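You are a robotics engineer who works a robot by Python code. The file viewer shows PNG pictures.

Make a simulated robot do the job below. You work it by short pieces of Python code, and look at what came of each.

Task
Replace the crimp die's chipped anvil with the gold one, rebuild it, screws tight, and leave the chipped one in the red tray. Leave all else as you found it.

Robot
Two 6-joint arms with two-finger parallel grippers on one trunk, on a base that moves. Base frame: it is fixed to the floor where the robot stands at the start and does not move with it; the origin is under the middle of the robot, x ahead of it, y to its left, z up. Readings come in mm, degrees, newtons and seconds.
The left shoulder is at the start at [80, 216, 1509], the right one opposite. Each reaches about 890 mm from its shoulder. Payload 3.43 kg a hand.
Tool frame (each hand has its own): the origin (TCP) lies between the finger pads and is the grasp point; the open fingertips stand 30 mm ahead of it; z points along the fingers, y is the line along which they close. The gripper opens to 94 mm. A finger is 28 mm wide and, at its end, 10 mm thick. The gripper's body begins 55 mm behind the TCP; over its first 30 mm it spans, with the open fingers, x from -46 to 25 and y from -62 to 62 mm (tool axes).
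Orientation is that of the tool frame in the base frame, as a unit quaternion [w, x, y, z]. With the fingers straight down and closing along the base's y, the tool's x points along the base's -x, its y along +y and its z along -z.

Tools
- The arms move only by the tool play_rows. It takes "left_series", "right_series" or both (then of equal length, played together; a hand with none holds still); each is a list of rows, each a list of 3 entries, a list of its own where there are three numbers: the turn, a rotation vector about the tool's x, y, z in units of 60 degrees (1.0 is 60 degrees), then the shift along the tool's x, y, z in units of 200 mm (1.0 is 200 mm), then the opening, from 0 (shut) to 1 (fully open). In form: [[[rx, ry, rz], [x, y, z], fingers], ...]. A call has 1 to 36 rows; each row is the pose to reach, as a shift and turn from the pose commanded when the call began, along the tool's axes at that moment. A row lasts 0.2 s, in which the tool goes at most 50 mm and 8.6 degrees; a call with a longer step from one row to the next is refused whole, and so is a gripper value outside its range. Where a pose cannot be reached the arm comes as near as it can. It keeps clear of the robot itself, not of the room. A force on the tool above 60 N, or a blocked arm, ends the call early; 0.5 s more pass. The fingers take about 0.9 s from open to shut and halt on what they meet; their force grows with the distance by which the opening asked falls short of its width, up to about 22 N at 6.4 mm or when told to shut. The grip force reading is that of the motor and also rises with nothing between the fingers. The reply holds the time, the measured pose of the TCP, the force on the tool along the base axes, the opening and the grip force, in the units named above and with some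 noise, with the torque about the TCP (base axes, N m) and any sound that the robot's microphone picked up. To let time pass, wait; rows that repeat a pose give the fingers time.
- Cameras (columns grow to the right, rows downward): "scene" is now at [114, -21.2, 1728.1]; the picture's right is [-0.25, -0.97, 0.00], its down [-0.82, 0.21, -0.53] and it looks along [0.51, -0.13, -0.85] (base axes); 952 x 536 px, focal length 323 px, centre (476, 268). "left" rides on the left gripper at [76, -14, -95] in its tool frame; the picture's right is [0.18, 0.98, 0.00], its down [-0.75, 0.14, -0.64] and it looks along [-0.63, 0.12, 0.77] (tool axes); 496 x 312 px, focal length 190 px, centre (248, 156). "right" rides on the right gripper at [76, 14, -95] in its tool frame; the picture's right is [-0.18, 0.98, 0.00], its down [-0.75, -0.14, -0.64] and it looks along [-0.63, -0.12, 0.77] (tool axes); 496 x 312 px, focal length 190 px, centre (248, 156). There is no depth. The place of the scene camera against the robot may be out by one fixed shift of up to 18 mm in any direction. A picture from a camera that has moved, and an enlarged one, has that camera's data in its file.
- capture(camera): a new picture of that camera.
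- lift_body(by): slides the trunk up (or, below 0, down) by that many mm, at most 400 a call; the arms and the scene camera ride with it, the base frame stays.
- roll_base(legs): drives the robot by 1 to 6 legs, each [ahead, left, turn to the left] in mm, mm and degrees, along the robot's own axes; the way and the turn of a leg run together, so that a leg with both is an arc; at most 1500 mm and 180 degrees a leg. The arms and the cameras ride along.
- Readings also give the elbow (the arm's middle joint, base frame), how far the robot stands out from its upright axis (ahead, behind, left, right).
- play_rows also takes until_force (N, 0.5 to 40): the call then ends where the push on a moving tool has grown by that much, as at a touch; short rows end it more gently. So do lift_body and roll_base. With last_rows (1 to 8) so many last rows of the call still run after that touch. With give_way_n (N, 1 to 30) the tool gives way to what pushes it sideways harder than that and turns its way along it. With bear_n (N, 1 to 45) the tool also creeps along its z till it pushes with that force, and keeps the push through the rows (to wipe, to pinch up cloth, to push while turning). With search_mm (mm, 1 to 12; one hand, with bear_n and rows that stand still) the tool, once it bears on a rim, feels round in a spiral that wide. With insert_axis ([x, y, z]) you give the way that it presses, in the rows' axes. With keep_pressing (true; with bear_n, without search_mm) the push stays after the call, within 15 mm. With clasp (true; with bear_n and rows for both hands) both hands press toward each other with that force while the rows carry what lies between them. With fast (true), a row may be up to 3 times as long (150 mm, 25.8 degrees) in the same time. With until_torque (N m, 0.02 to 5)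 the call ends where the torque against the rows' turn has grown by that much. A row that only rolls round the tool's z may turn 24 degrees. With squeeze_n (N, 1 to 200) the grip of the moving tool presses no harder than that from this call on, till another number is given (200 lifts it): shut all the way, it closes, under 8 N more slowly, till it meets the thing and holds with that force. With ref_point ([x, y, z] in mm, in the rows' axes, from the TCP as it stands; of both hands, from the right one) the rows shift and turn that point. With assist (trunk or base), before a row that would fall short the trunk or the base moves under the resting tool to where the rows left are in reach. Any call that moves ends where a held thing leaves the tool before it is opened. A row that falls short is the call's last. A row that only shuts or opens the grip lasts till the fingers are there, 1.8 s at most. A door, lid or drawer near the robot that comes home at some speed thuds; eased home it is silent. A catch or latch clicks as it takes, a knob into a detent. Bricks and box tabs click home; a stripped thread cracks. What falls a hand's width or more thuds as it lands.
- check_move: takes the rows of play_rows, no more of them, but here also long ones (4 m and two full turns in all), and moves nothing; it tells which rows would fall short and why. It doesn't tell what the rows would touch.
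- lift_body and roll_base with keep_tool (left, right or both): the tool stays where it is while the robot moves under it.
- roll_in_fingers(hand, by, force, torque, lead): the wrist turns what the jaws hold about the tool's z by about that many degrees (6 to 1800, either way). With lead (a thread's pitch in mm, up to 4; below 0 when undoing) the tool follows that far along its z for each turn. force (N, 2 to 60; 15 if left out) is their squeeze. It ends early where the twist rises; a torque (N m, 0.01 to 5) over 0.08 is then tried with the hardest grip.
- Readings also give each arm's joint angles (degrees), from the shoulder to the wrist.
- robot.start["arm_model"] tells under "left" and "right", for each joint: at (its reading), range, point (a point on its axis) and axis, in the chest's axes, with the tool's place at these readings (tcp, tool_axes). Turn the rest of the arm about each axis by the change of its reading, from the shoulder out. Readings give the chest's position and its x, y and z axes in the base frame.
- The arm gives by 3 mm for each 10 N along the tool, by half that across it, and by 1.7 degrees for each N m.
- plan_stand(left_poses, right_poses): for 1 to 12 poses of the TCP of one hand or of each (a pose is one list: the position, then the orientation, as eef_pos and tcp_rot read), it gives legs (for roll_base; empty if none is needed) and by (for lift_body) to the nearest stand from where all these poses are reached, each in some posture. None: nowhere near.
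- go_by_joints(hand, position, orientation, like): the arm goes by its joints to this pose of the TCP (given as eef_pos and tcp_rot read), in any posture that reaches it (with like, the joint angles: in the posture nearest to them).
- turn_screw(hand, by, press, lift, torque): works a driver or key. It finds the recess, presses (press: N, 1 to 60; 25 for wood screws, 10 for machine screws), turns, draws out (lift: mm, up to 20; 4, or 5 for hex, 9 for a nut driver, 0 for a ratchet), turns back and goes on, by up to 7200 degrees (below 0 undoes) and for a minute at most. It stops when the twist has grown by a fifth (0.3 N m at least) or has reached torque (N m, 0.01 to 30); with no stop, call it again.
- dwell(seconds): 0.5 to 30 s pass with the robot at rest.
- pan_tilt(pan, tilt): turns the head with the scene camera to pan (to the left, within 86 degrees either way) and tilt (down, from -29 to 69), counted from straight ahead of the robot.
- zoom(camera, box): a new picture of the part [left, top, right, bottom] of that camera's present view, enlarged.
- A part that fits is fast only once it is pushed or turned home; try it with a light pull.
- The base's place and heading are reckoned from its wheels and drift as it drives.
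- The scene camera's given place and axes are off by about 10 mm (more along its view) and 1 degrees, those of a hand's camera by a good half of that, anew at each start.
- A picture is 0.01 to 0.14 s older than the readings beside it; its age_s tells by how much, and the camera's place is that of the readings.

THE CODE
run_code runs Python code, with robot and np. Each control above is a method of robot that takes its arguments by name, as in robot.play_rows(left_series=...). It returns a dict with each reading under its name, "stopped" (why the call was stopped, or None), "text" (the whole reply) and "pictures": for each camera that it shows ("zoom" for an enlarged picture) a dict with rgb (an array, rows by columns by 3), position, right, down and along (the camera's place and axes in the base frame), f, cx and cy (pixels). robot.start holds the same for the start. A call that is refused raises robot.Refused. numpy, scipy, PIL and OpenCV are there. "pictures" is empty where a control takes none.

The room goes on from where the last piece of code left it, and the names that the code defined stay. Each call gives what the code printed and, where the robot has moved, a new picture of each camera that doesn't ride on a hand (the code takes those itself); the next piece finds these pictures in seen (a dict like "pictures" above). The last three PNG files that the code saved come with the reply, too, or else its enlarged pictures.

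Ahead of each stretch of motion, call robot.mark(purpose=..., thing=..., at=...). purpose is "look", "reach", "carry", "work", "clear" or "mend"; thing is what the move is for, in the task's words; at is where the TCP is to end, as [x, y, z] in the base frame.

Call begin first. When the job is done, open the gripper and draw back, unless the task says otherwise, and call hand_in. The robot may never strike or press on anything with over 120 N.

Request:
begin()

```text
The code runs in /workdir/runs/start0.
time_s: 0.0
left_eef_pos: [582.2, 262.2, 1084.5]
left_tcp_rot: [0.0, -0.001, 1.0, 0.0]
left_contact_force: [0.3, -1.3, -0.8]
left_moment: [-0.03, 0.03, 0.0]
left_grip_width: 94.1
left_gripper_force: 0.1
left_joint angles: [5.3, 26.8, 0.0, 85.7, 0.0, -112.5, -5.3]
left_elbow: [275.1, 235.7, 1201.8]
right_eef_pos: [499.7, -236.8, 1058.2]
right_tcp_rot: [0.0, 0.001, 1.0, 0.0]
right_contact_force: [-0.4, 0.0, -0.8]
right_moment: [0.02, -0.05, -0.02]
right_grip_width: 94.0
right_gripper_force: 0.1
right_joint angles: [3.0, 12.9, 0.0, 101.9, 0.0, -114.7, -3.0]
right_elbow: [198.4, -225.0, 1165.9]
trunk travel left (down, up): [-840.0, 0.0]
robot x, y, heading: [2.1, -2.4, 0.1]
stands out: [628.0, 332.0, 324.0, 304.0]
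chest position: [0.1, -0.3, 1508.8]
chest axes: [[1.0, 0.0, -0.0003], [0.0, 1.0, 0.0], [0.0003, 0.0, 1.0]]
head pan, tilt: [-14.3, 58.2]
at 0 s; pictures: scene
```

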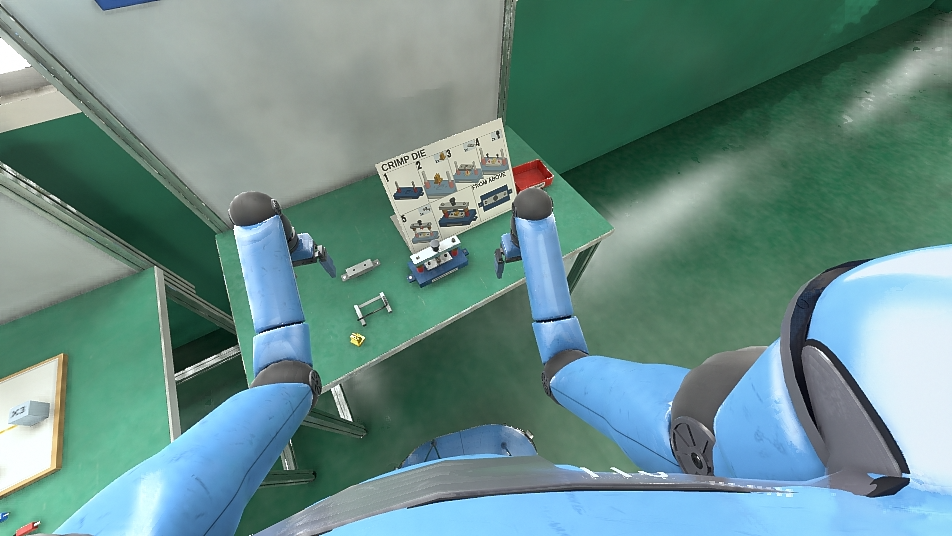

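```python
print(robot.start.keys())
print(robot.start['arm_model'])
from PIL import Image
def Z(cam,box,name=None):
    r=robot.zoom(camera=cam,box=box)
    p=r['pictures']['zoom']
    if name: Image.fromarray(p['rgb']).save(name)
    return p
p=Z('scene',[370,110,530,260],'a.png')
print({k:v for k,v in p.items() if k!='rgb'},p['rgb'].shape)
p=Z('scene',[395,220,485,300],'b.png')
p=Z('scene',[325,245,415,355],'c.png')
```

```text
dict_keys(['stopped', 'text', 'time_s', 'left_eef_pos', 'left_tcp_rot', 'left_contact_force', 'left_moment', 'left_grip_width', 'left_gripper_force', 'left_joint angles', 'left_elbow', 'right_eef_pos', 'right_tcp_rot', 'right_contact_force', 'right_moment', 'right_grip_width', 'right_gripper_force', 'right_joint angles', 'right_elbow', 'trunk travel left (down, up)', 'robot x, y, heading', 'stands out', 'chest position', 'chest axes', 'head pan, tilt', 'pictures', 'arm_model'])
{'left': {'at': [5.27, 26.76, 0.0, 85.73, 0.0, -112.48, -5.27], 'range': [[-107.0, 107.0], [-66.0, 124.0], [0.0, 0.0], [2.0, 147.0], [-164.0, 164.0], [-115.0, 115.0], [-172.0, 172.0]], 'point': [[79.6, 215.6, 102.1], [79.6, 215.6, 0.2], [128.4, 220.1, -96.8], [275.1, 233.7, -306.7], [382.7, 243.6, -302.0], [581.3, 261.9, -219.4], [581.3, 261.9, -289.4]], 'axis': [[-0.0003, 0.0, 1.0], [0.0919, -0.9958, 0.0], [0.0, 0.0, 0.0], [0.0919, -0.9958, 0.0], [-0.92, -0.0849, -0.3826], [0.0919, -0.9958, 0.0], [-0.0003, -0.0001, 1.0]], 'slides': [False, False, False, False, False, False, False], 'tcp': [581.4, 261.9, -424.4], 'tool_axes': [[-1.0, 0.0, -0.0003], [0.0, 1.0, 0.0001], [0.0003, 0.0001, -1.0]]}, 'right': {'at': [2.99, 12.86, 0.0, 101.86, 0.0, -114.72, -2.99], 'range': [[-107.0, 107.0], [-66.0, 124.0], [0.0, 0.0], [2.0, 147.0], [-164.0, 164.0], [-115.0, 115.0], [-172.0, 172.0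]], 'point': [[79.6, -215.6, 102.1], [79.6, -215.6, 0.2], [103.8, -216.9, -105.8], [196.3, -221.7, -344.9], [303.9, -227.3, -335.9], [499.8, -237.5, -245.6], [499.8, -237.6, -315.6]], 'axis': [[0.0003, 0.0, -1.0], [-0.0521, -0.9986, 0.0], [0.0, 0.0, 0.0], [-0.0521, -0.9986, 0.0], [0.907, -0.0473, 0.4184], [-0.0521, -0.9986, 0.0001], [0.0003, -0.0001, -1.0]], 'slides': [False, False, False, False, False, False, False], 'tcp': [499.9, -237.6, -450.6], 'tool_axes': [[-1.0, 0.0, -0.0003], [0.0, 1.0, -0.0001], [0.0003, -0.0001, -1.0]]}}
{'position': array([ 114. ,  -21.2, 1728.1]), 'right': array([-2.466e-01, -9.691e-01,  1.000e-04]), 'down': array([-0.8236,  0.2095, -0.5271]), 'along': array([ 0.5108, -0.13  , -0.8498]), 'f': 1155.1, 'cx': 568.9, 'cy': 564.6, 'age_s': 0.043} (536, 952, 3)
at 0 s; pictures: a.png, b.png, c.png
```

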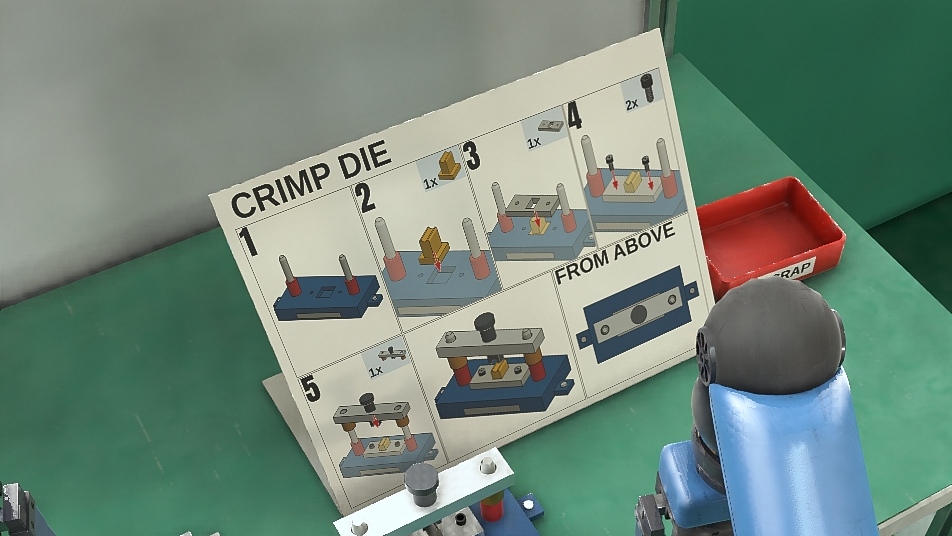

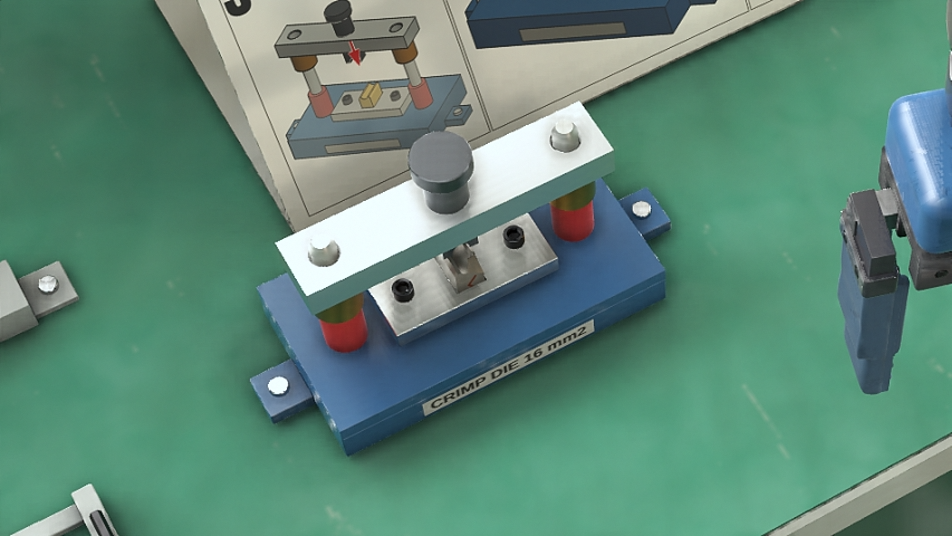

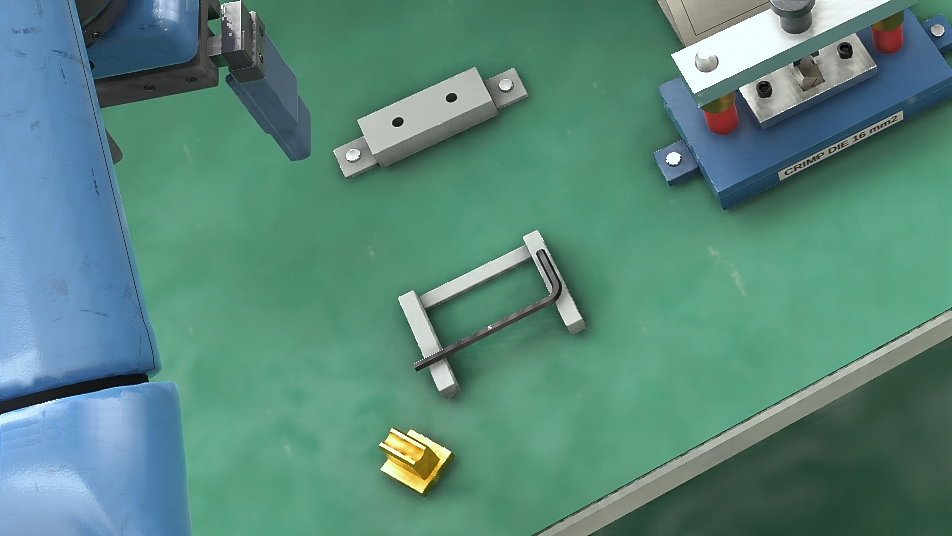

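```python
p=Z('scene',[380,140,460,205],'a.png')
p=Z('scene',[440,120,520,185],'b.png')
p=Z('scene',[395,180,515,255],'c.png')
```

```text
at 0 s; pictures: a.png, b.png, c.png
```

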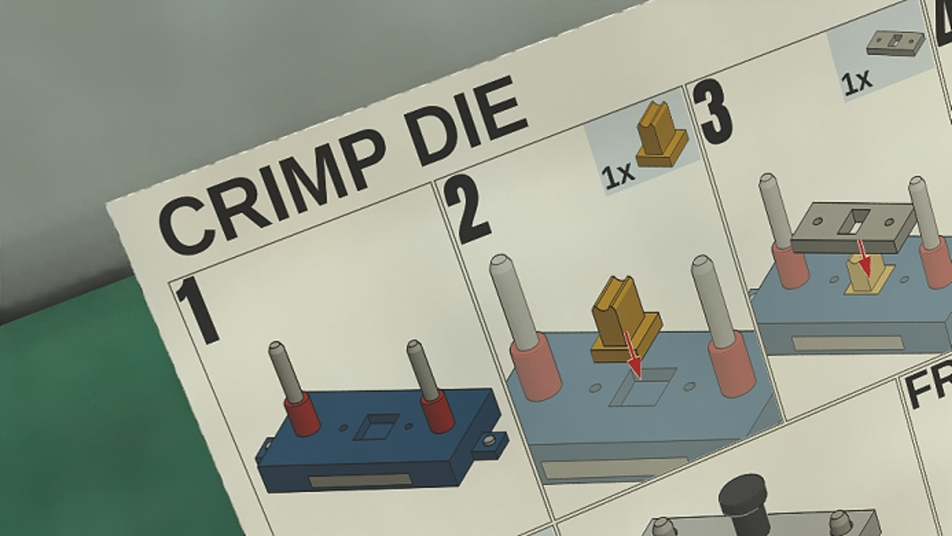

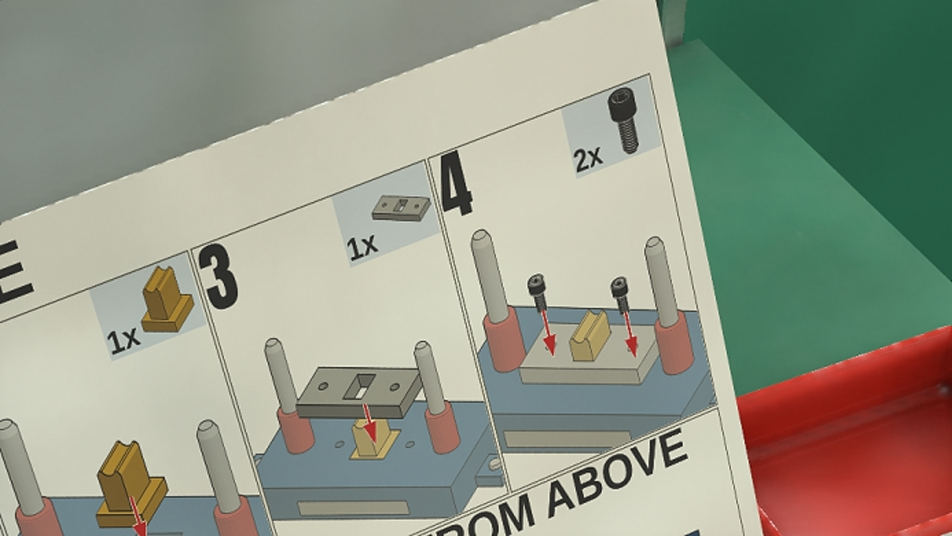

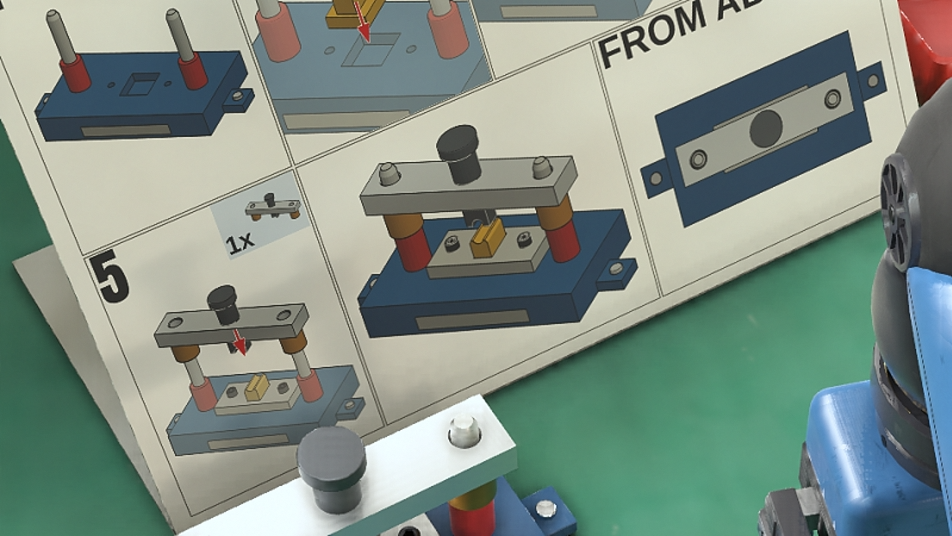

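```python
for c in ['left','right']:
    r=robot.capture(camera=c)
    p=r['pictures'][c]
    Image.fromarray(p['rgb']).resize((992,624),Image.LANCZOS).save(c+'.png')
    print({k:v for k,v in p.items() if k!='rgb'},p['rgb'].shape)
p=Z('scene',[480,130,630,280],'c.png')
```

```text
{'position': array([ 506.3,  247.2, 1179.2]), 'right': array([-1.834e-01,  9.830e-01, -2.000e-04]), 'down': array([0.7537, 0.1407, 0.6419]), 'along': array([ 0.6311,  0.1175, -0.7668]), 'f': 189.8, 'cx': 248.0, 'cy': 156.0, 'age_s': 0.04} (312, 496, 3)
{'position': array([ 423.4, -223.5, 1152.6]), 'right': array([ 0.1844,  0.9828, -0.0015]), 'down': array([ 0.7544, -0.1405,  0.6412]), 'along': array([ 0.63  , -0.1194, -0.7674]), 'f': 189.8, 'cx': 248.0, 'cy': 156.0, 'age_s': 0.044} (312, 496, 3)
at 0 s; pictures: left.png, right.png, c.png
```

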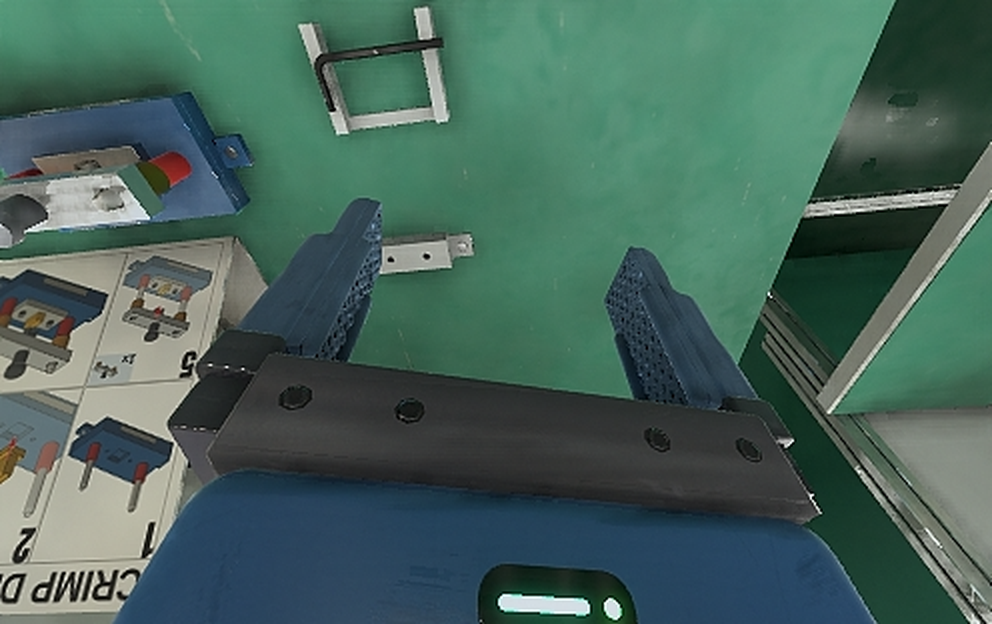

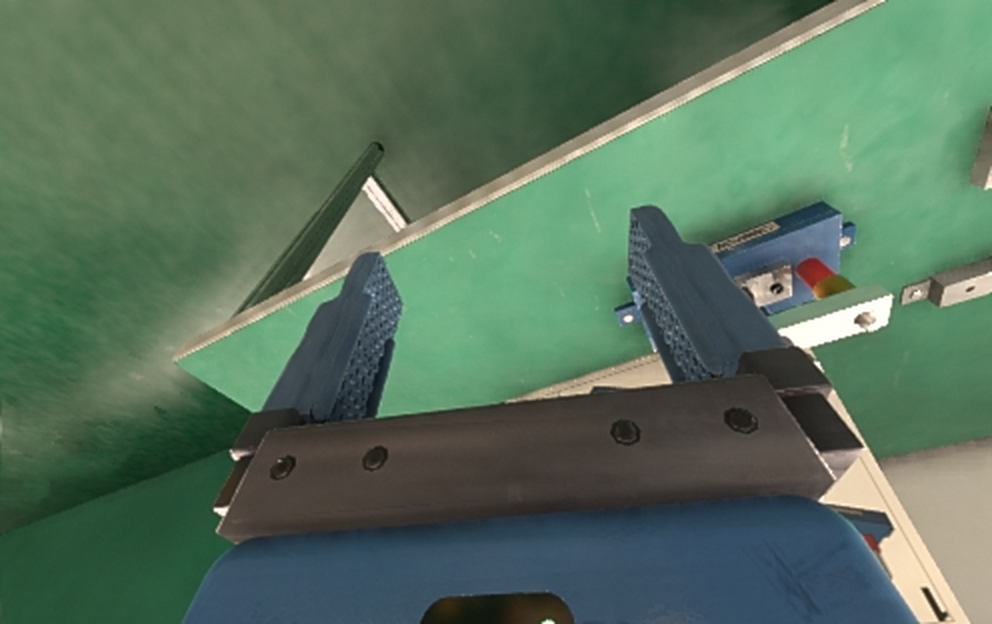

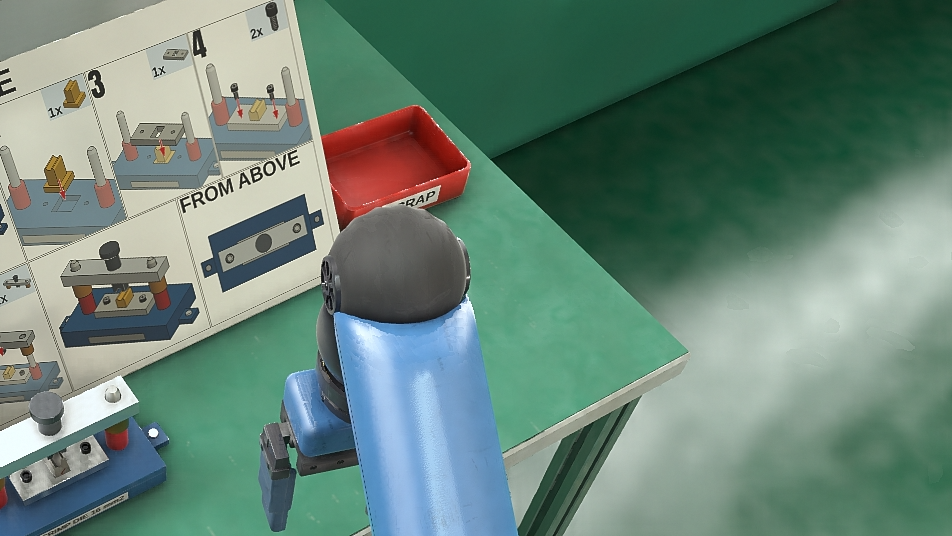

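```python
import cv2, pickle
from scipy.spatial.transform import Rotation as Rot, Slerp
PICS={}
def q2R(q): return Rot.from_quat([q[1],q[2],q[3],q[0]]).as_matrix()
def R2q(R):
    q=Rot.from_matrix(R).as_quat(); return [q[3],q[0],q[1],q[2]]
def Z(cam,box,key,show=None):
    r=robot.zoom(camera=cam,box=[int(b) for b in box]) if box is not None else robot.capture(camera=cam)
    p=dict(r['pictures']['zoom' if box is not None else cam]); p['cam']=cam
    p['r']={k:v for k,v in r.items() if k!='pictures'}
    PICS[key]=p
    if show:
        im=Image.fromarray(p['rgb'])
        if im.size[0]<600: im=im.resize((im.size[0]*2,im.size[1]*2),Image.BICUBIC)
        im.save(show)
    return p
p=Z('left',[140,0,240,75],'L0key','a.png')
print(p['r'], p['rgb'].shape, p['f'],p['cx'],p['cy'])
p=Z('left',[0,35,135,125],'L0die','b.png')
p=Z('scene',[345,285,400,330],'S0key','c.png')
print(p['rgb'].shape, p['f'],p['cx'],p['cy'])
```

```text
{'stopped': None, 'text': '4.16 times; it has an f, cx and cy of its own', '4.16 times; it has an f, cx and cy of its own': ''} (312, 496, 3) 789.5 489.3 649.0
(536, 952, 3) 3850.4 1708.8 -202.5
at 0 s; pictures: a.png, b.png, c.png
```

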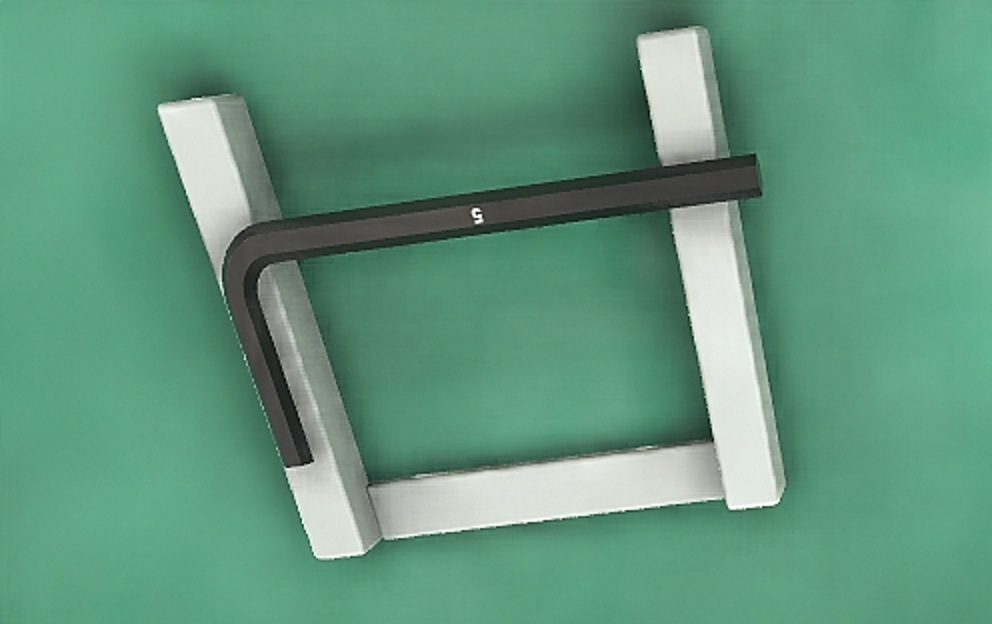

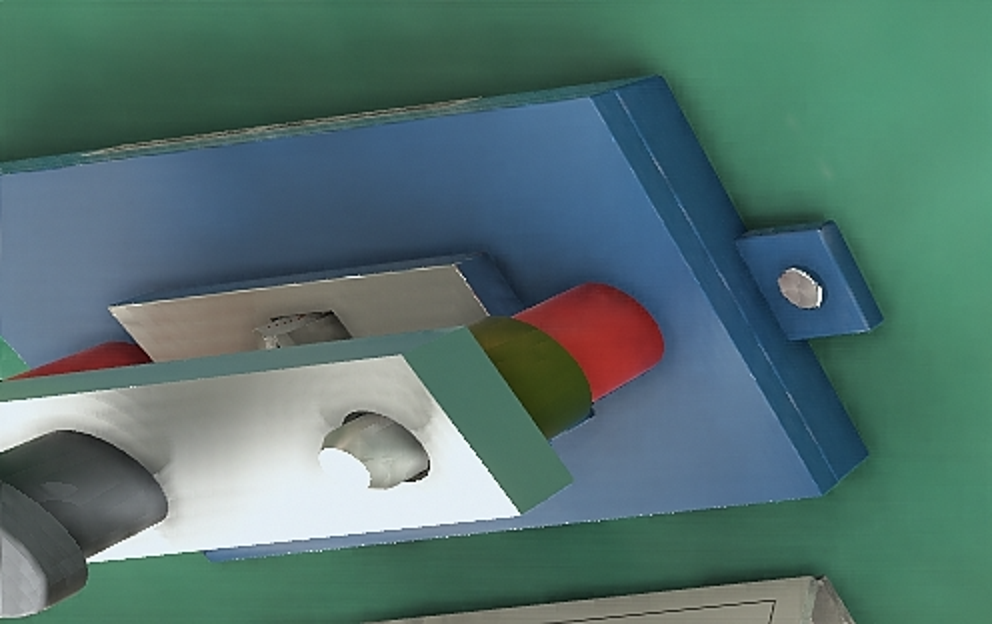

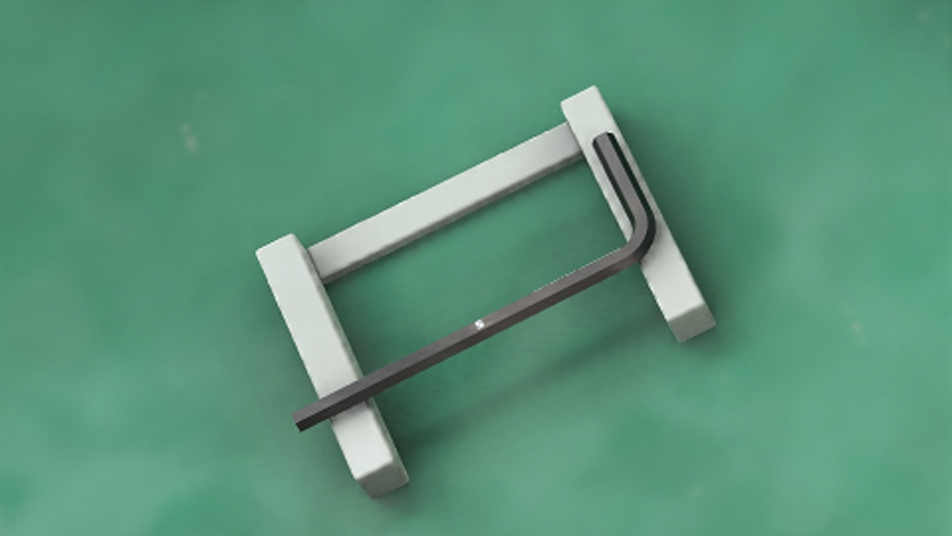

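```python
def ray(p,u,v):
    if isinstance(p,str): p=PICS[p]
    if p['cam']!='scene': u,v=u/2,v/2   # shown at 2x
    d=np.array(p['along'])+np.array(p['right'])*(u-p['cx'])/p['f']+np.array(p['down'])*(v-p['cy'])/p['f']
    return np.array(p['position'],float), d/np.linalg.norm(d)
def tri(obs):
    A=np.zeros((3,3));b=np.zeros(3);rs=[]
    for o in obs:
        c,d=ray(*o);M=np.eye(3)-np.outer(d,d);A+=M;b+=M@c;rs.append((c,M))
    x=np.linalg.solve(A,b)
    return x,[round(float(np.linalg.norm(M@(x-c))),1) for c,M in rs]
def onz(p,u,v,z):
    c,d=ray(p,u,v);return c+d*(z-c[2])/d[2]
np.set_printoptions(precision=2,suppress=True,linewidth=150)
print(tri([('L0key',477,215),('S0key',479,325)]))
print(tri([('L0key',760,178),('S0key',296,420)]))
print(tri([('L0key',297,465),('S0key',602,136)]))
p=Z('scene',[402,232,478,292],'S0die','a.png')
p=Z('right',[340,90,460,180],'R0die','b.png')
p=Z('scene',[335,320,380,358],'S0gold','c.png')
```

```text
(array([551.61, 172.48, 877.06]), [2.7, 2.7])
(array([537.95, 216.3 , 877.86]), [2.3, 2.3])
(array([596.32, 139.5 , 872.79]), [3.6, 3.6])
at 0 s; pictures: a.png, b.png, c.png
```

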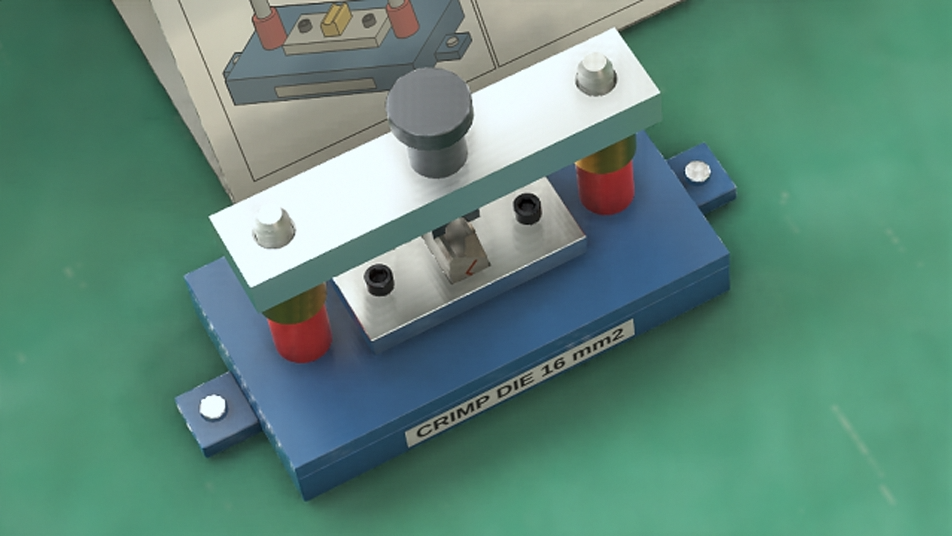

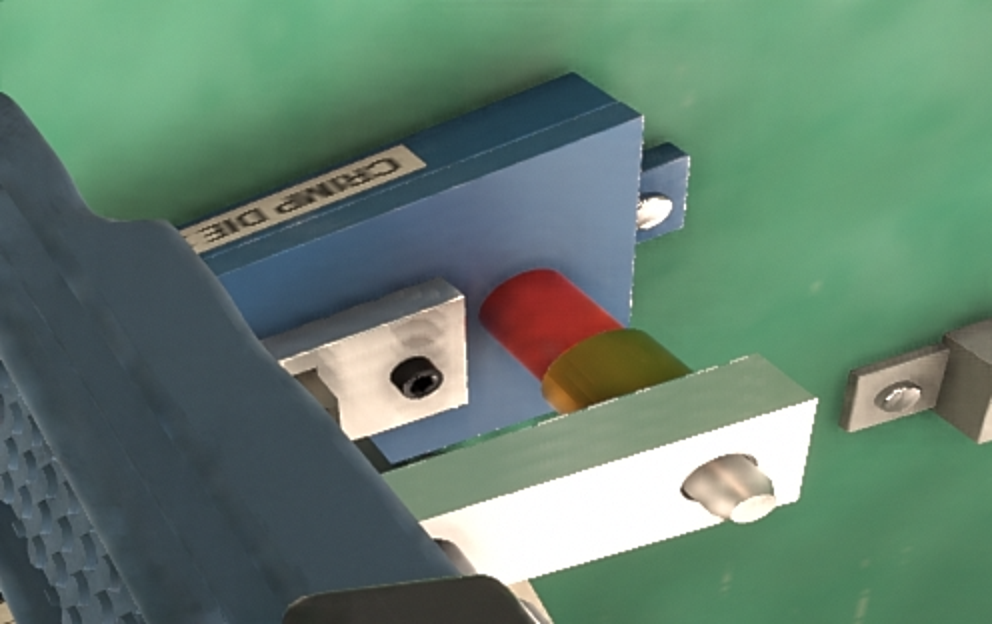

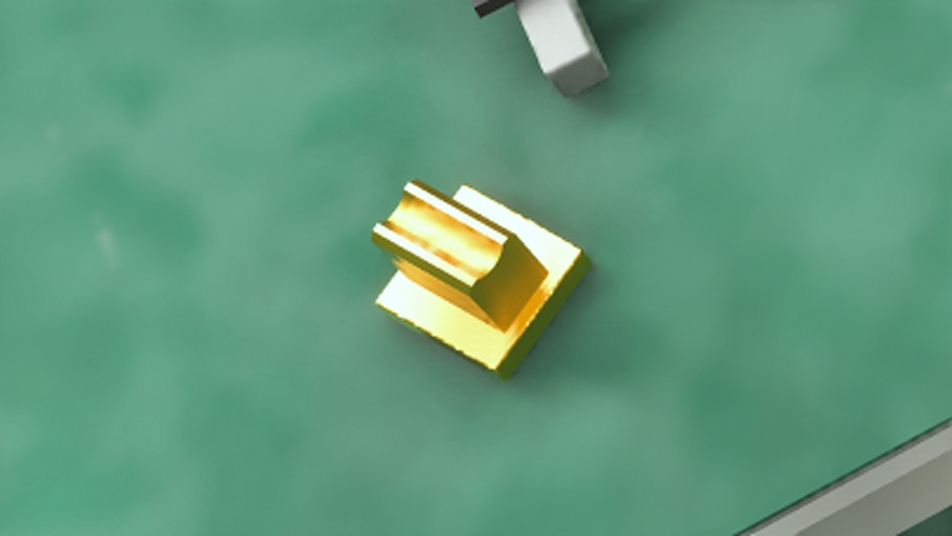

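```python
F0={
'pinL':[('S0die',270,213),('L0die',343,467),('R0die',752,508)],
'topFL':[('S0die',250,287),('L0die',402,354),('R0die',818,400)],
'topBL':[('S0die',209,215),('L0die',522,514),('R0die',799,501)],
'baseFLt':[('S0die',296,468),('L0die',590,97),('R0die',643,116)],
'baseFLb':[('S0die',306,500),('L0die',660,76),('R0die',572,72)],
'baseBLt':[('S0die',184,273),('L0die',822,494)],
'earL':[('S0die',212,406),('L0die',799,289),('R0die',655,210)],
'retFL':[('S0die',371,342),('L0die',457,263),('R0die',464,295)],
'retFR':[('S0die',586,236),('L0die',109,306)],
'scrL':[('S0die',378,277),('R0die',420,381)]}
for k,o in F0.items():
    print(k,*tri(o), '| hands only', *(tri(o[1:]) if len(o)==3 else ''))
p=Z('scene',[335,248,390,292],'S0blk','a.png')
p=Z('left',[175,100,255,150],'L0blk','b.png')
p=Z('scene',[485,230,545,290],'S0rh','c.png')
```

```text
pinL [659.22  14.38 947.45] [5.6, 3.4, 2.4] | hands only [656.68  13.16 946.05] [0.3, 0.3]
topFL [639.3   25.58 937.75] [5.4, 3.4, 2.2] | hands only [636.95  24.37 936.29] [0.6, 0.6]
topBL [670.08  34.65 937.6 ] [5.8, 3.4, 2.5] | hands only [667.44  33.69 936.17] [0.4, 0.4]
baseFLt [609.1   25.61 869.38] [5.6, 2.9, 2.9] | hands only [606.87  24.62 867.48] [0.2, 0.2]
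baseFLb [609.4   25.36 845.25] [6.0, 2.8, 3.5] | hands only [607.05  24.25 843.08] [0.1, 0.1]
baseBLt [694.14  52.57 874.15] [4.8, 4.8] | hands only
earL [647.82  50.72 855.77] [6.3, 2.5, 3.9] | hands only [645.28  49.77 853.79] [0.7, 0.7]
retFL [646.38  -7.72 878.72] [5.5, 3.0, 2.7] | hands only [644.08  -8.73 877.14] [0.2, 0.2]
retFR [670.34 -86.74 881.84] [4.1, 4.1] | hands only
scrL [673.88 -12.63 878.94] [3.8, 3.8] | hands only
at 0 s; pictures: a.png, b.png, c.png
```

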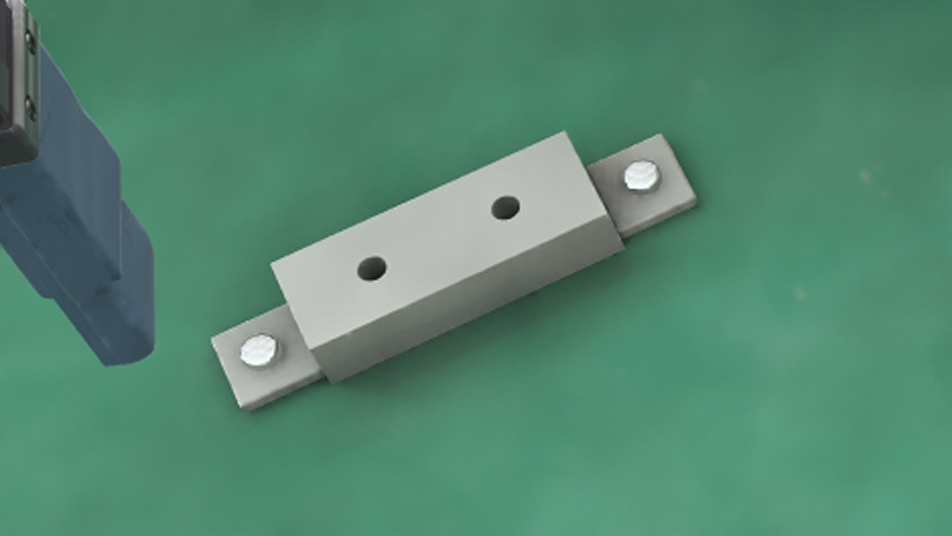

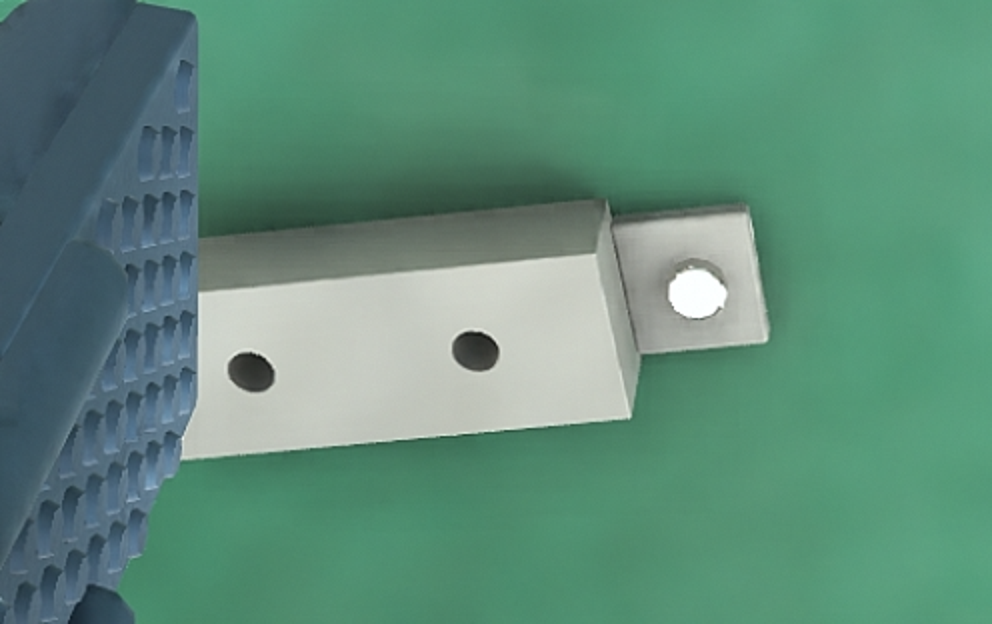

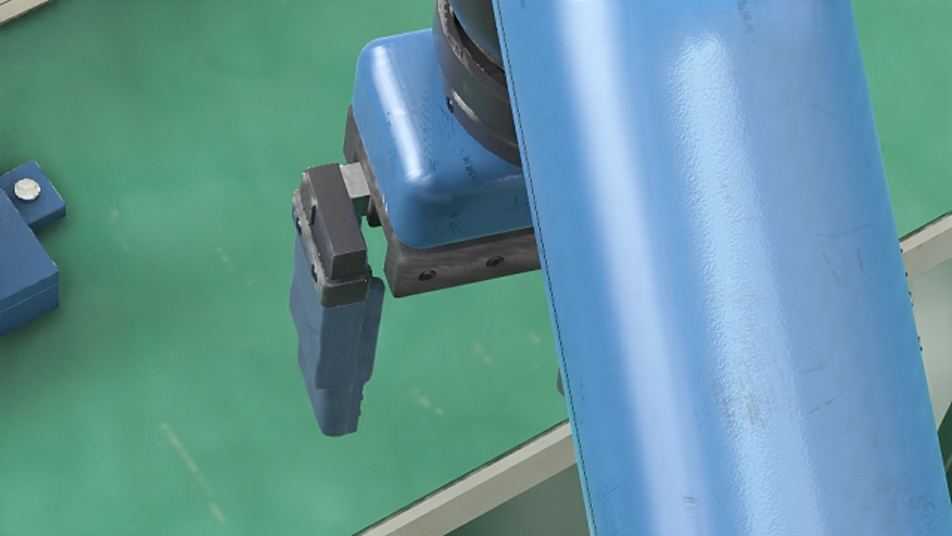

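```python
p=Z('left',[270,110,400,215],'L0f1','a.png')
p=Z('left',[100,90,230,195],'L0f2','b.png')
p=Z('scene',[250,300,600,500],'S0under','c.png')
PICS['S0']=dict(robot.start['pictures']['scene']);PICS['S0']['cam']='scene'
for n,(u,v,z) in dict(edge1=(325,389,843),edge2=(612,229,843),backR=(505,127,843),backL=(217,235,843),tray1=(540,160,880),tray2=(553,176,880),tray3=(518,191,880),cardBL=(411,253,843),cardBR=(515,207,843),basefront=(485,425,250),gold=(358,341,850)).items():
    print(n,onz('S0',u,v,z))
```

```text
edge1 [382.57 317.78 843.  ]
edge2 [ 684.14 -654.97  843.  ]
backR [1324.59 -461.38  843.  ]
backL [995.03 673.66 843.  ]
tray1 [1041.93 -514.46  880.  ]
tray2 [ 945.93 -530.73  880.  ]
tray3 [ 904.34 -379.29  880.  ]
cardBL [755.91  37.91 843.  ]
cardBR [ 864.76 -359.08  843.  ]
basefront [252.99 -95.04 250.  ]
gold [489.98 224.43 850.  ]
at 0 s; pictures: a.png, b.png, c.png
```

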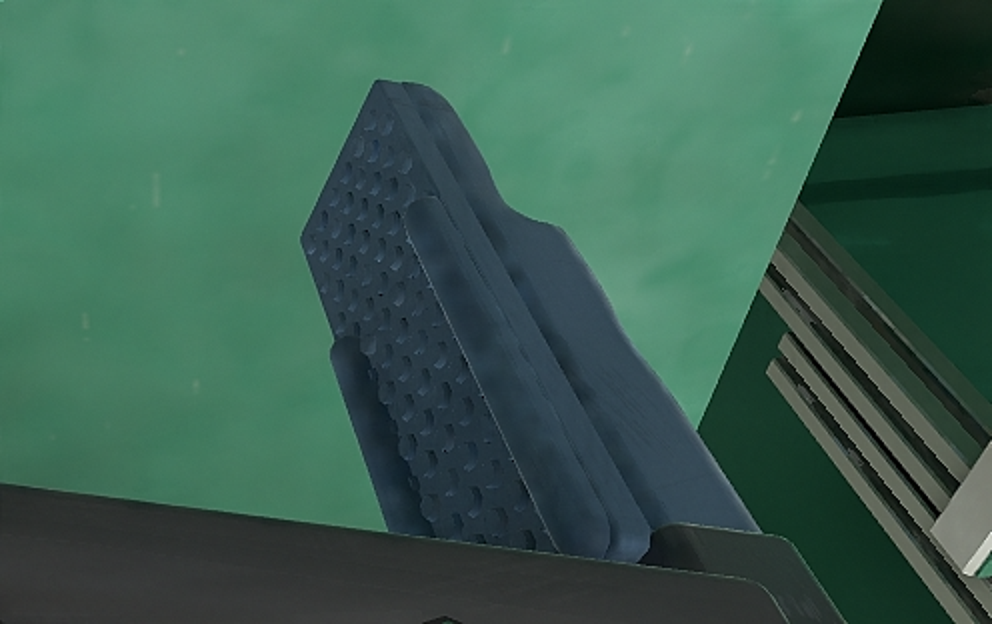

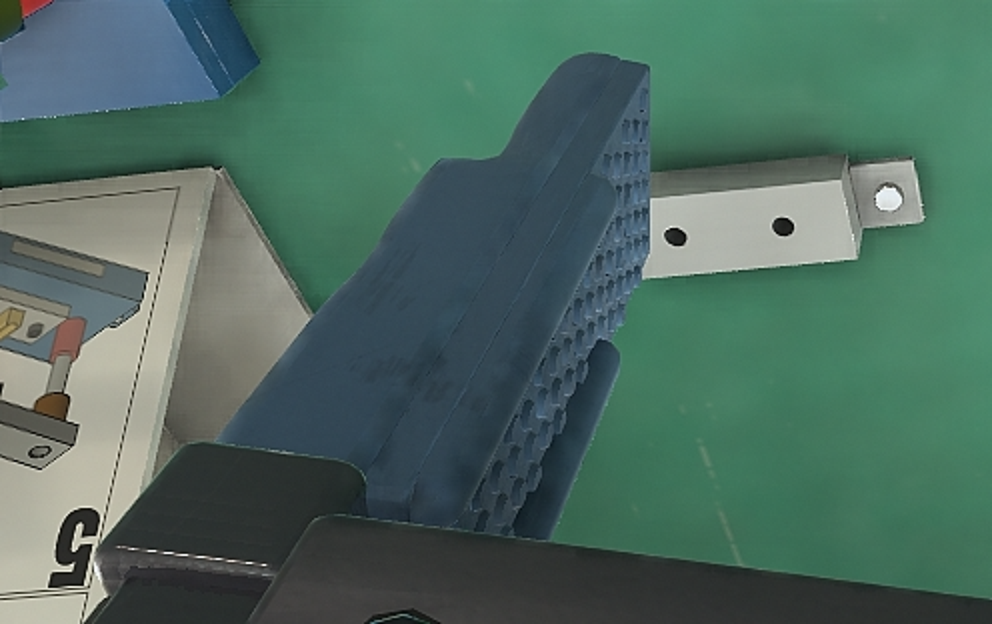

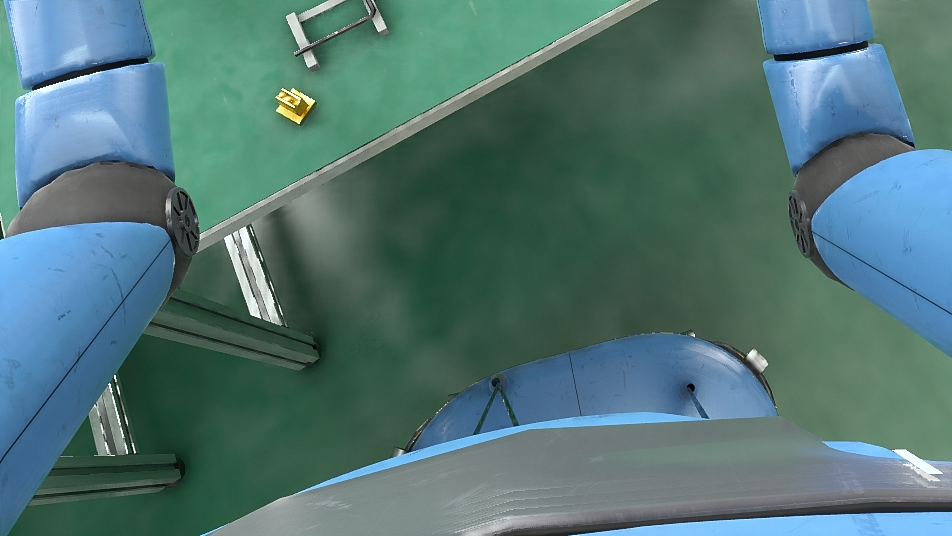

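```python
from scipy.optimize import least_squares
AM=robot.start['arm_model']
JI=[0,1,3,4,5,6]
def fk(h,q,pts=False):
    m=AM[h];R=np.eye(3);t=np.zeros(3);P=[]
    for i in range(7):
        p=np.array(m['point'][i]);P.append(R@p+t)
        if i==2: continue
        a=np.array(m['axis'][i]);a=a/np.linalg.norm(a)
        Ri=Rot.from_rotvec(a*np.radians(q[i]-m['at'][i])).as_matrix()
        t=R@(p-Ri@p)+t;R=R@Ri
    T=np.array(m['tool_axes']).T
    return (R@np.array(m['tcp'])+t,R@T,P) if pts else (R@np.array(m['tcp'])+t,R@T)
def Rz(a): return Rot.from_euler('z',a,degrees=True).as_matrix()
def Rv(v,a): v=np.array(v,float);return Rot.from_rotvec(v/np.linalg.norm(v)*np.radians(a)).as_matrix()
RD=np.diag([-1.,1,-1])
def down(yaw): return Rz(yaw)@RD
def ik(h,p,R,chest,q0=None):
    cp,cR=chest;pl=cR.T@(np.array(p)-cp);Rl=cR.T@R
    m=AM[h];rg=np.array(m['range'])[JI]
    q=np.array(m['at'] if q0 is None else q0,float)
    def f(x):
        q[JI]=x;a,b=fk(h,q)
        return np.r_[a-pl,200*Rot.from_matrix(b.T@Rl).as_rotvec()]
    s=least_squares(f,np.clip(q[JI],rg[:,0]+.01,rg[:,1]-.01),bounds=(rg[:,0],rg[:,1]))
    q[JI]=s.x
    return q.copy(),float(np.linalg.norm(s.fun))
PSI=17.2
def W(u,v,z): return Rz(PSI)@np.array([u,v,z],float)
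def UV(p): return Rz(-PSI)@np.array(p,float)
for n,(u,v,z) in dict(leg=(366,432,0),cardBL=(411,253,843),cardBR=(515,207,843),tray1=(540,160,880),tray2=(553,176,880),tray3=(518,191,880),gold=(358,341,850)).items(): print(n,UV(onz('S0',u,v,z)))
# card top corners: lie in the planes v=const of the bottom corners
for (u,v),vv in [((375,164),-187),((500,118),-599)]:
    c,d=ray('S0',u,v);c,d=UV(c),UV(d);print('cardtop',c+d*(vv-c[1])/d[1])
# finger corners in tool frame
st=robot.start;pl=np.array(st['left_eef_pos']);Rl=q2R(st['left_tcp_rot'])
for k,u,v,y in [('L0f1',376,80,47),('L0f1',301,238,47),('L0f1',410,203,47),('L0f1',333,342,47),('L0f2',650,65,-47),('L0f2',650,252,-47),('L0f2',613,180,-47),('L0f2',617,345,-47)]:
    c,d=ray(k,u,v);c=Rl.T@(c-pl);d=Rl.T@d;print(k,c+d*(y-c[1])/d[1])
for k,u,v,x in [('L0f1',376,80,13),('L0f1',435,88,13),('L0f1',505,203,13),('L0f1',560,226,13),('L0f1',660,378,13),('L0f1',757,528,13),('L0f1',408,220,13),('L0f1',556,550,13)]:
    c,d=ray(k,u,v);c=Rl.T@(c-pl);d=Rl.T@d;print('side',c+d*(x-c[0])/d[0])
for bu,bv,hd in [(200,-200,17),(220,-200,17),(200,-180,25),(180,-200,25)]:
    ch=(W(bu,bv,1509),Rz(hd));print('stand',bu,bv,hd,W(bu,bv,0))
    for n,h,p,yaw in [('dieR','right',(633,-241,900),90),('dieRhi','right',(633,-241,1020),90),('dieL','left',(633,-241,970),0),('key','right',(575,10,895),0),('gold','right',(530,70,885),45),('tray','right',(775,-710,885),0)]:
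        q,e=ik(h,W(*p),down(PSI+yaw),ch);print('  ',n,q,round(e,1))
```

```text
leg [504.01 317.27   0.  ]
cardBL [ 733.32 -187.32  843.  ]
cardBR [ 719.9  -598.73  843.  ]
tray1 [ 843.2  -799.56  880.  ]
tray2 [ 746.68 -786.72  880.  ]
tray3 [ 751.74 -629.74  880.  ]
gold [534.43  69.5  850.  ]
cardtop [ 845.22 -187.   1130.84]
cardtop [ 850.56 -599.   1122.15]
L0f1 [14.13 47.   28.98]
L0f1 [-11.63  47.    29.27]
L0f1 [10.04 47.    8.55]
L0f1 [-12.59  47.     9.17]
L0f2 [  7.63 -47.    44.63]
L0f2 [-20.8  -47.    43.58]
L0f2 [  1.62 -47.    25.21]
L0f2 [-23.12 -47.    24.46]
side [13.   48.13 31.25]
side [13.   56.34 31.79]
side [13.   56.46  6.94]
side [13.   61.86  4.  ]
side [ 13.    62.04 -19.47]
side [ 13.    62.   -36.83]
side [13.   42.95  0.57]
side [ 13.    42.   -41.68]
stand 200 -200 17 [ 250.2  -131.91    0.  ]
   dieR [-26.49   6.67   0.    81.23   0.01 -87.92 -63.71] 0.0
   dieRhi [ -26.49    7.34    0.    102.03    0.01 -109.39  -63.71] 0.0
   dieL [-35.83  12.8    0.    85.82   0.02 -98.62  36.03] 0.0
   key [-55.41  31.84   0.    42.59   0.02 -74.44  55.21] 0.0
   gold [-62.89  46.56   0.    12.47   0.02 -58.34  17.68] 3.9
   tray [ 30.47  47.43   0.    12.47  -0.01 -55.95 -30.66] 22.6
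stand 220 -200 17 [ 269.3 -126.     0. ]
   dieR [-27.84   3.73   0.    84.82   0.01 -88.57 -62.36] 0.0
   dieRhi [ -27.83    4.61    0.    105.42    0.01 -110.04  -62.36] 0.0
   dieL [-37.43  10.2    0.    89.31   0.02 -99.51  37.64] 0.0
   key [-57.26  28.81   0.    47.8    0.02 -76.62  57.06] 0.0
   gold [-64.78  42.12   0.    21.28   0.02 -63.41  19.57] 0.0
   tray [ 31.51  46.94   0.    12.47  -0.01 -57.33 -31.7 ] 11.8
stand 200 -180 25 [ 244.28 -112.81    0.  ]
   dieR [-15.79   0.06   0.    89.06   0.01 -89.13 -66.41] 0.0
   dieRhi [ -15.78    1.13    0.    109.51    0.01 -110.66  -66.41] 0.0
   dieL [-44.48  19.92   0.    75.64   0.02 -95.56  36.68] 0.0
   key [-48.03  21.39   0.    59.78   0.02 -81.18  55.83] 0.0
   gold [-56.12  28.94   0.    45.66   0.02 -74.61  18.91] 0.0
   tray [ 42.83  47.24   0.    12.47  -0.01 -56.49 -35.02] 18.4
stand 180 -200 25 [ 231.09 -137.83    0.  ]
   dieR [-17.34   4.35   0.    84.08   0.01 -88.44 -64.86] 0.0
   dieRhi [ -17.34    5.19    0.    104.71    0.01 -109.92  -64.86] 0.0
   dieL [-41.16  20.79   0.    74.33   0.02 -95.12  33.36] 0.0
   key [-47.43  27.59   0.    49.84   0.02 -77.45  55.23] 0.0
   gold [-55.13  37.92   0.    29.5    0.02 -67.43  17.92] 0.0
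   tray [ 40.06  47.4    0.    12.47  -0.01 -56.04 -32.25] 21.9
at 0 s; pictures: none, as the robot has not moved
```

```python
for k,p in PICS.items(): print(k,p['position'],np.round(p['along'],4).tolist(),np.round(p['right'],4).tolist())
r=robot.check_move(right_series=[[[0,0,-0.3],[0.5,0.3,0.1],1]])
print(r)
print([m for m in dir(robot) if not m.startswith('_')])
p=Z('right',[100,110,230,215],'R0f1','a.png')
p=Z('right',[270,90,400,195],'R0f2','b.png')
```

```text
L0key [ 506.3  247.2 1179.2] [0.6311, 0.1175, -0.7668] [-0.1834, 0.983, -0.0002]
L0die [ 506.3  247.2 1179.2] [0.6311, 0.1175, -0.7668] [-0.1834, 0.983, -0.0002]
S0key [ 114.   -21.2 1728.1] [0.5108, -0.13, -0.8498] [-0.2466, -0.9691, 0.0001]
S0die [ 114.   -21.2 1728.1] [0.5108, -0.13, -0.8498] [-0.2466, -0.9691, 0.0001]
R0die [ 423.4 -223.5 1152.6] [0.63, -0.1194, -0.7674] [0.1844, 0.9828, -0.0015]
S0gold [ 114.   -21.2 1728.1] [0.5108, -0.13, -0.8498] [-0.2466, -0.9691, 0.0001]
S0blk [ 114.   -21.2 1728.1] [0.5108, -0.13, -0.8498] [-0.2466, -0.9691, 0.0001]
L0blk [ 506.3  247.2 1179.2] [0.6311, 0.1175, -0.7668] [-0.1834, 0.983, -0.0002]
S0rh [ 114.   -21.2 1728.1] [0.5108, -0.13, -0.8498] [-0.2466, -0.9691, 0.0001]
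L0f1 [ 506.3  247.2 1179.2] [0.6311, 0.1175, -0.7668] [-0.1834, 0.983, -0.0002]
L0f2 [ 506.3  247.2 1179.2] [0.6311, 0.1175, -0.7668] [-0.1834, 0.983, -0.0002]
S0under [ 114.   -21.2 1728.1] [0.5108, -0.13, -0.8498] [-0.2466, -0.9691, 0.0001]
S0 [ 114.   -21.2 1728.1] [0.5108, -0.13, -0.8498] [-0.2466, -0.9691, 0.0001]
{'stopped': None, 'text': 'every row is in reach', 'every row is in reach': '', 'pictures': {}}
['Refused', 'start']
at 0 s; pictures: scene, a.png, b.png
```

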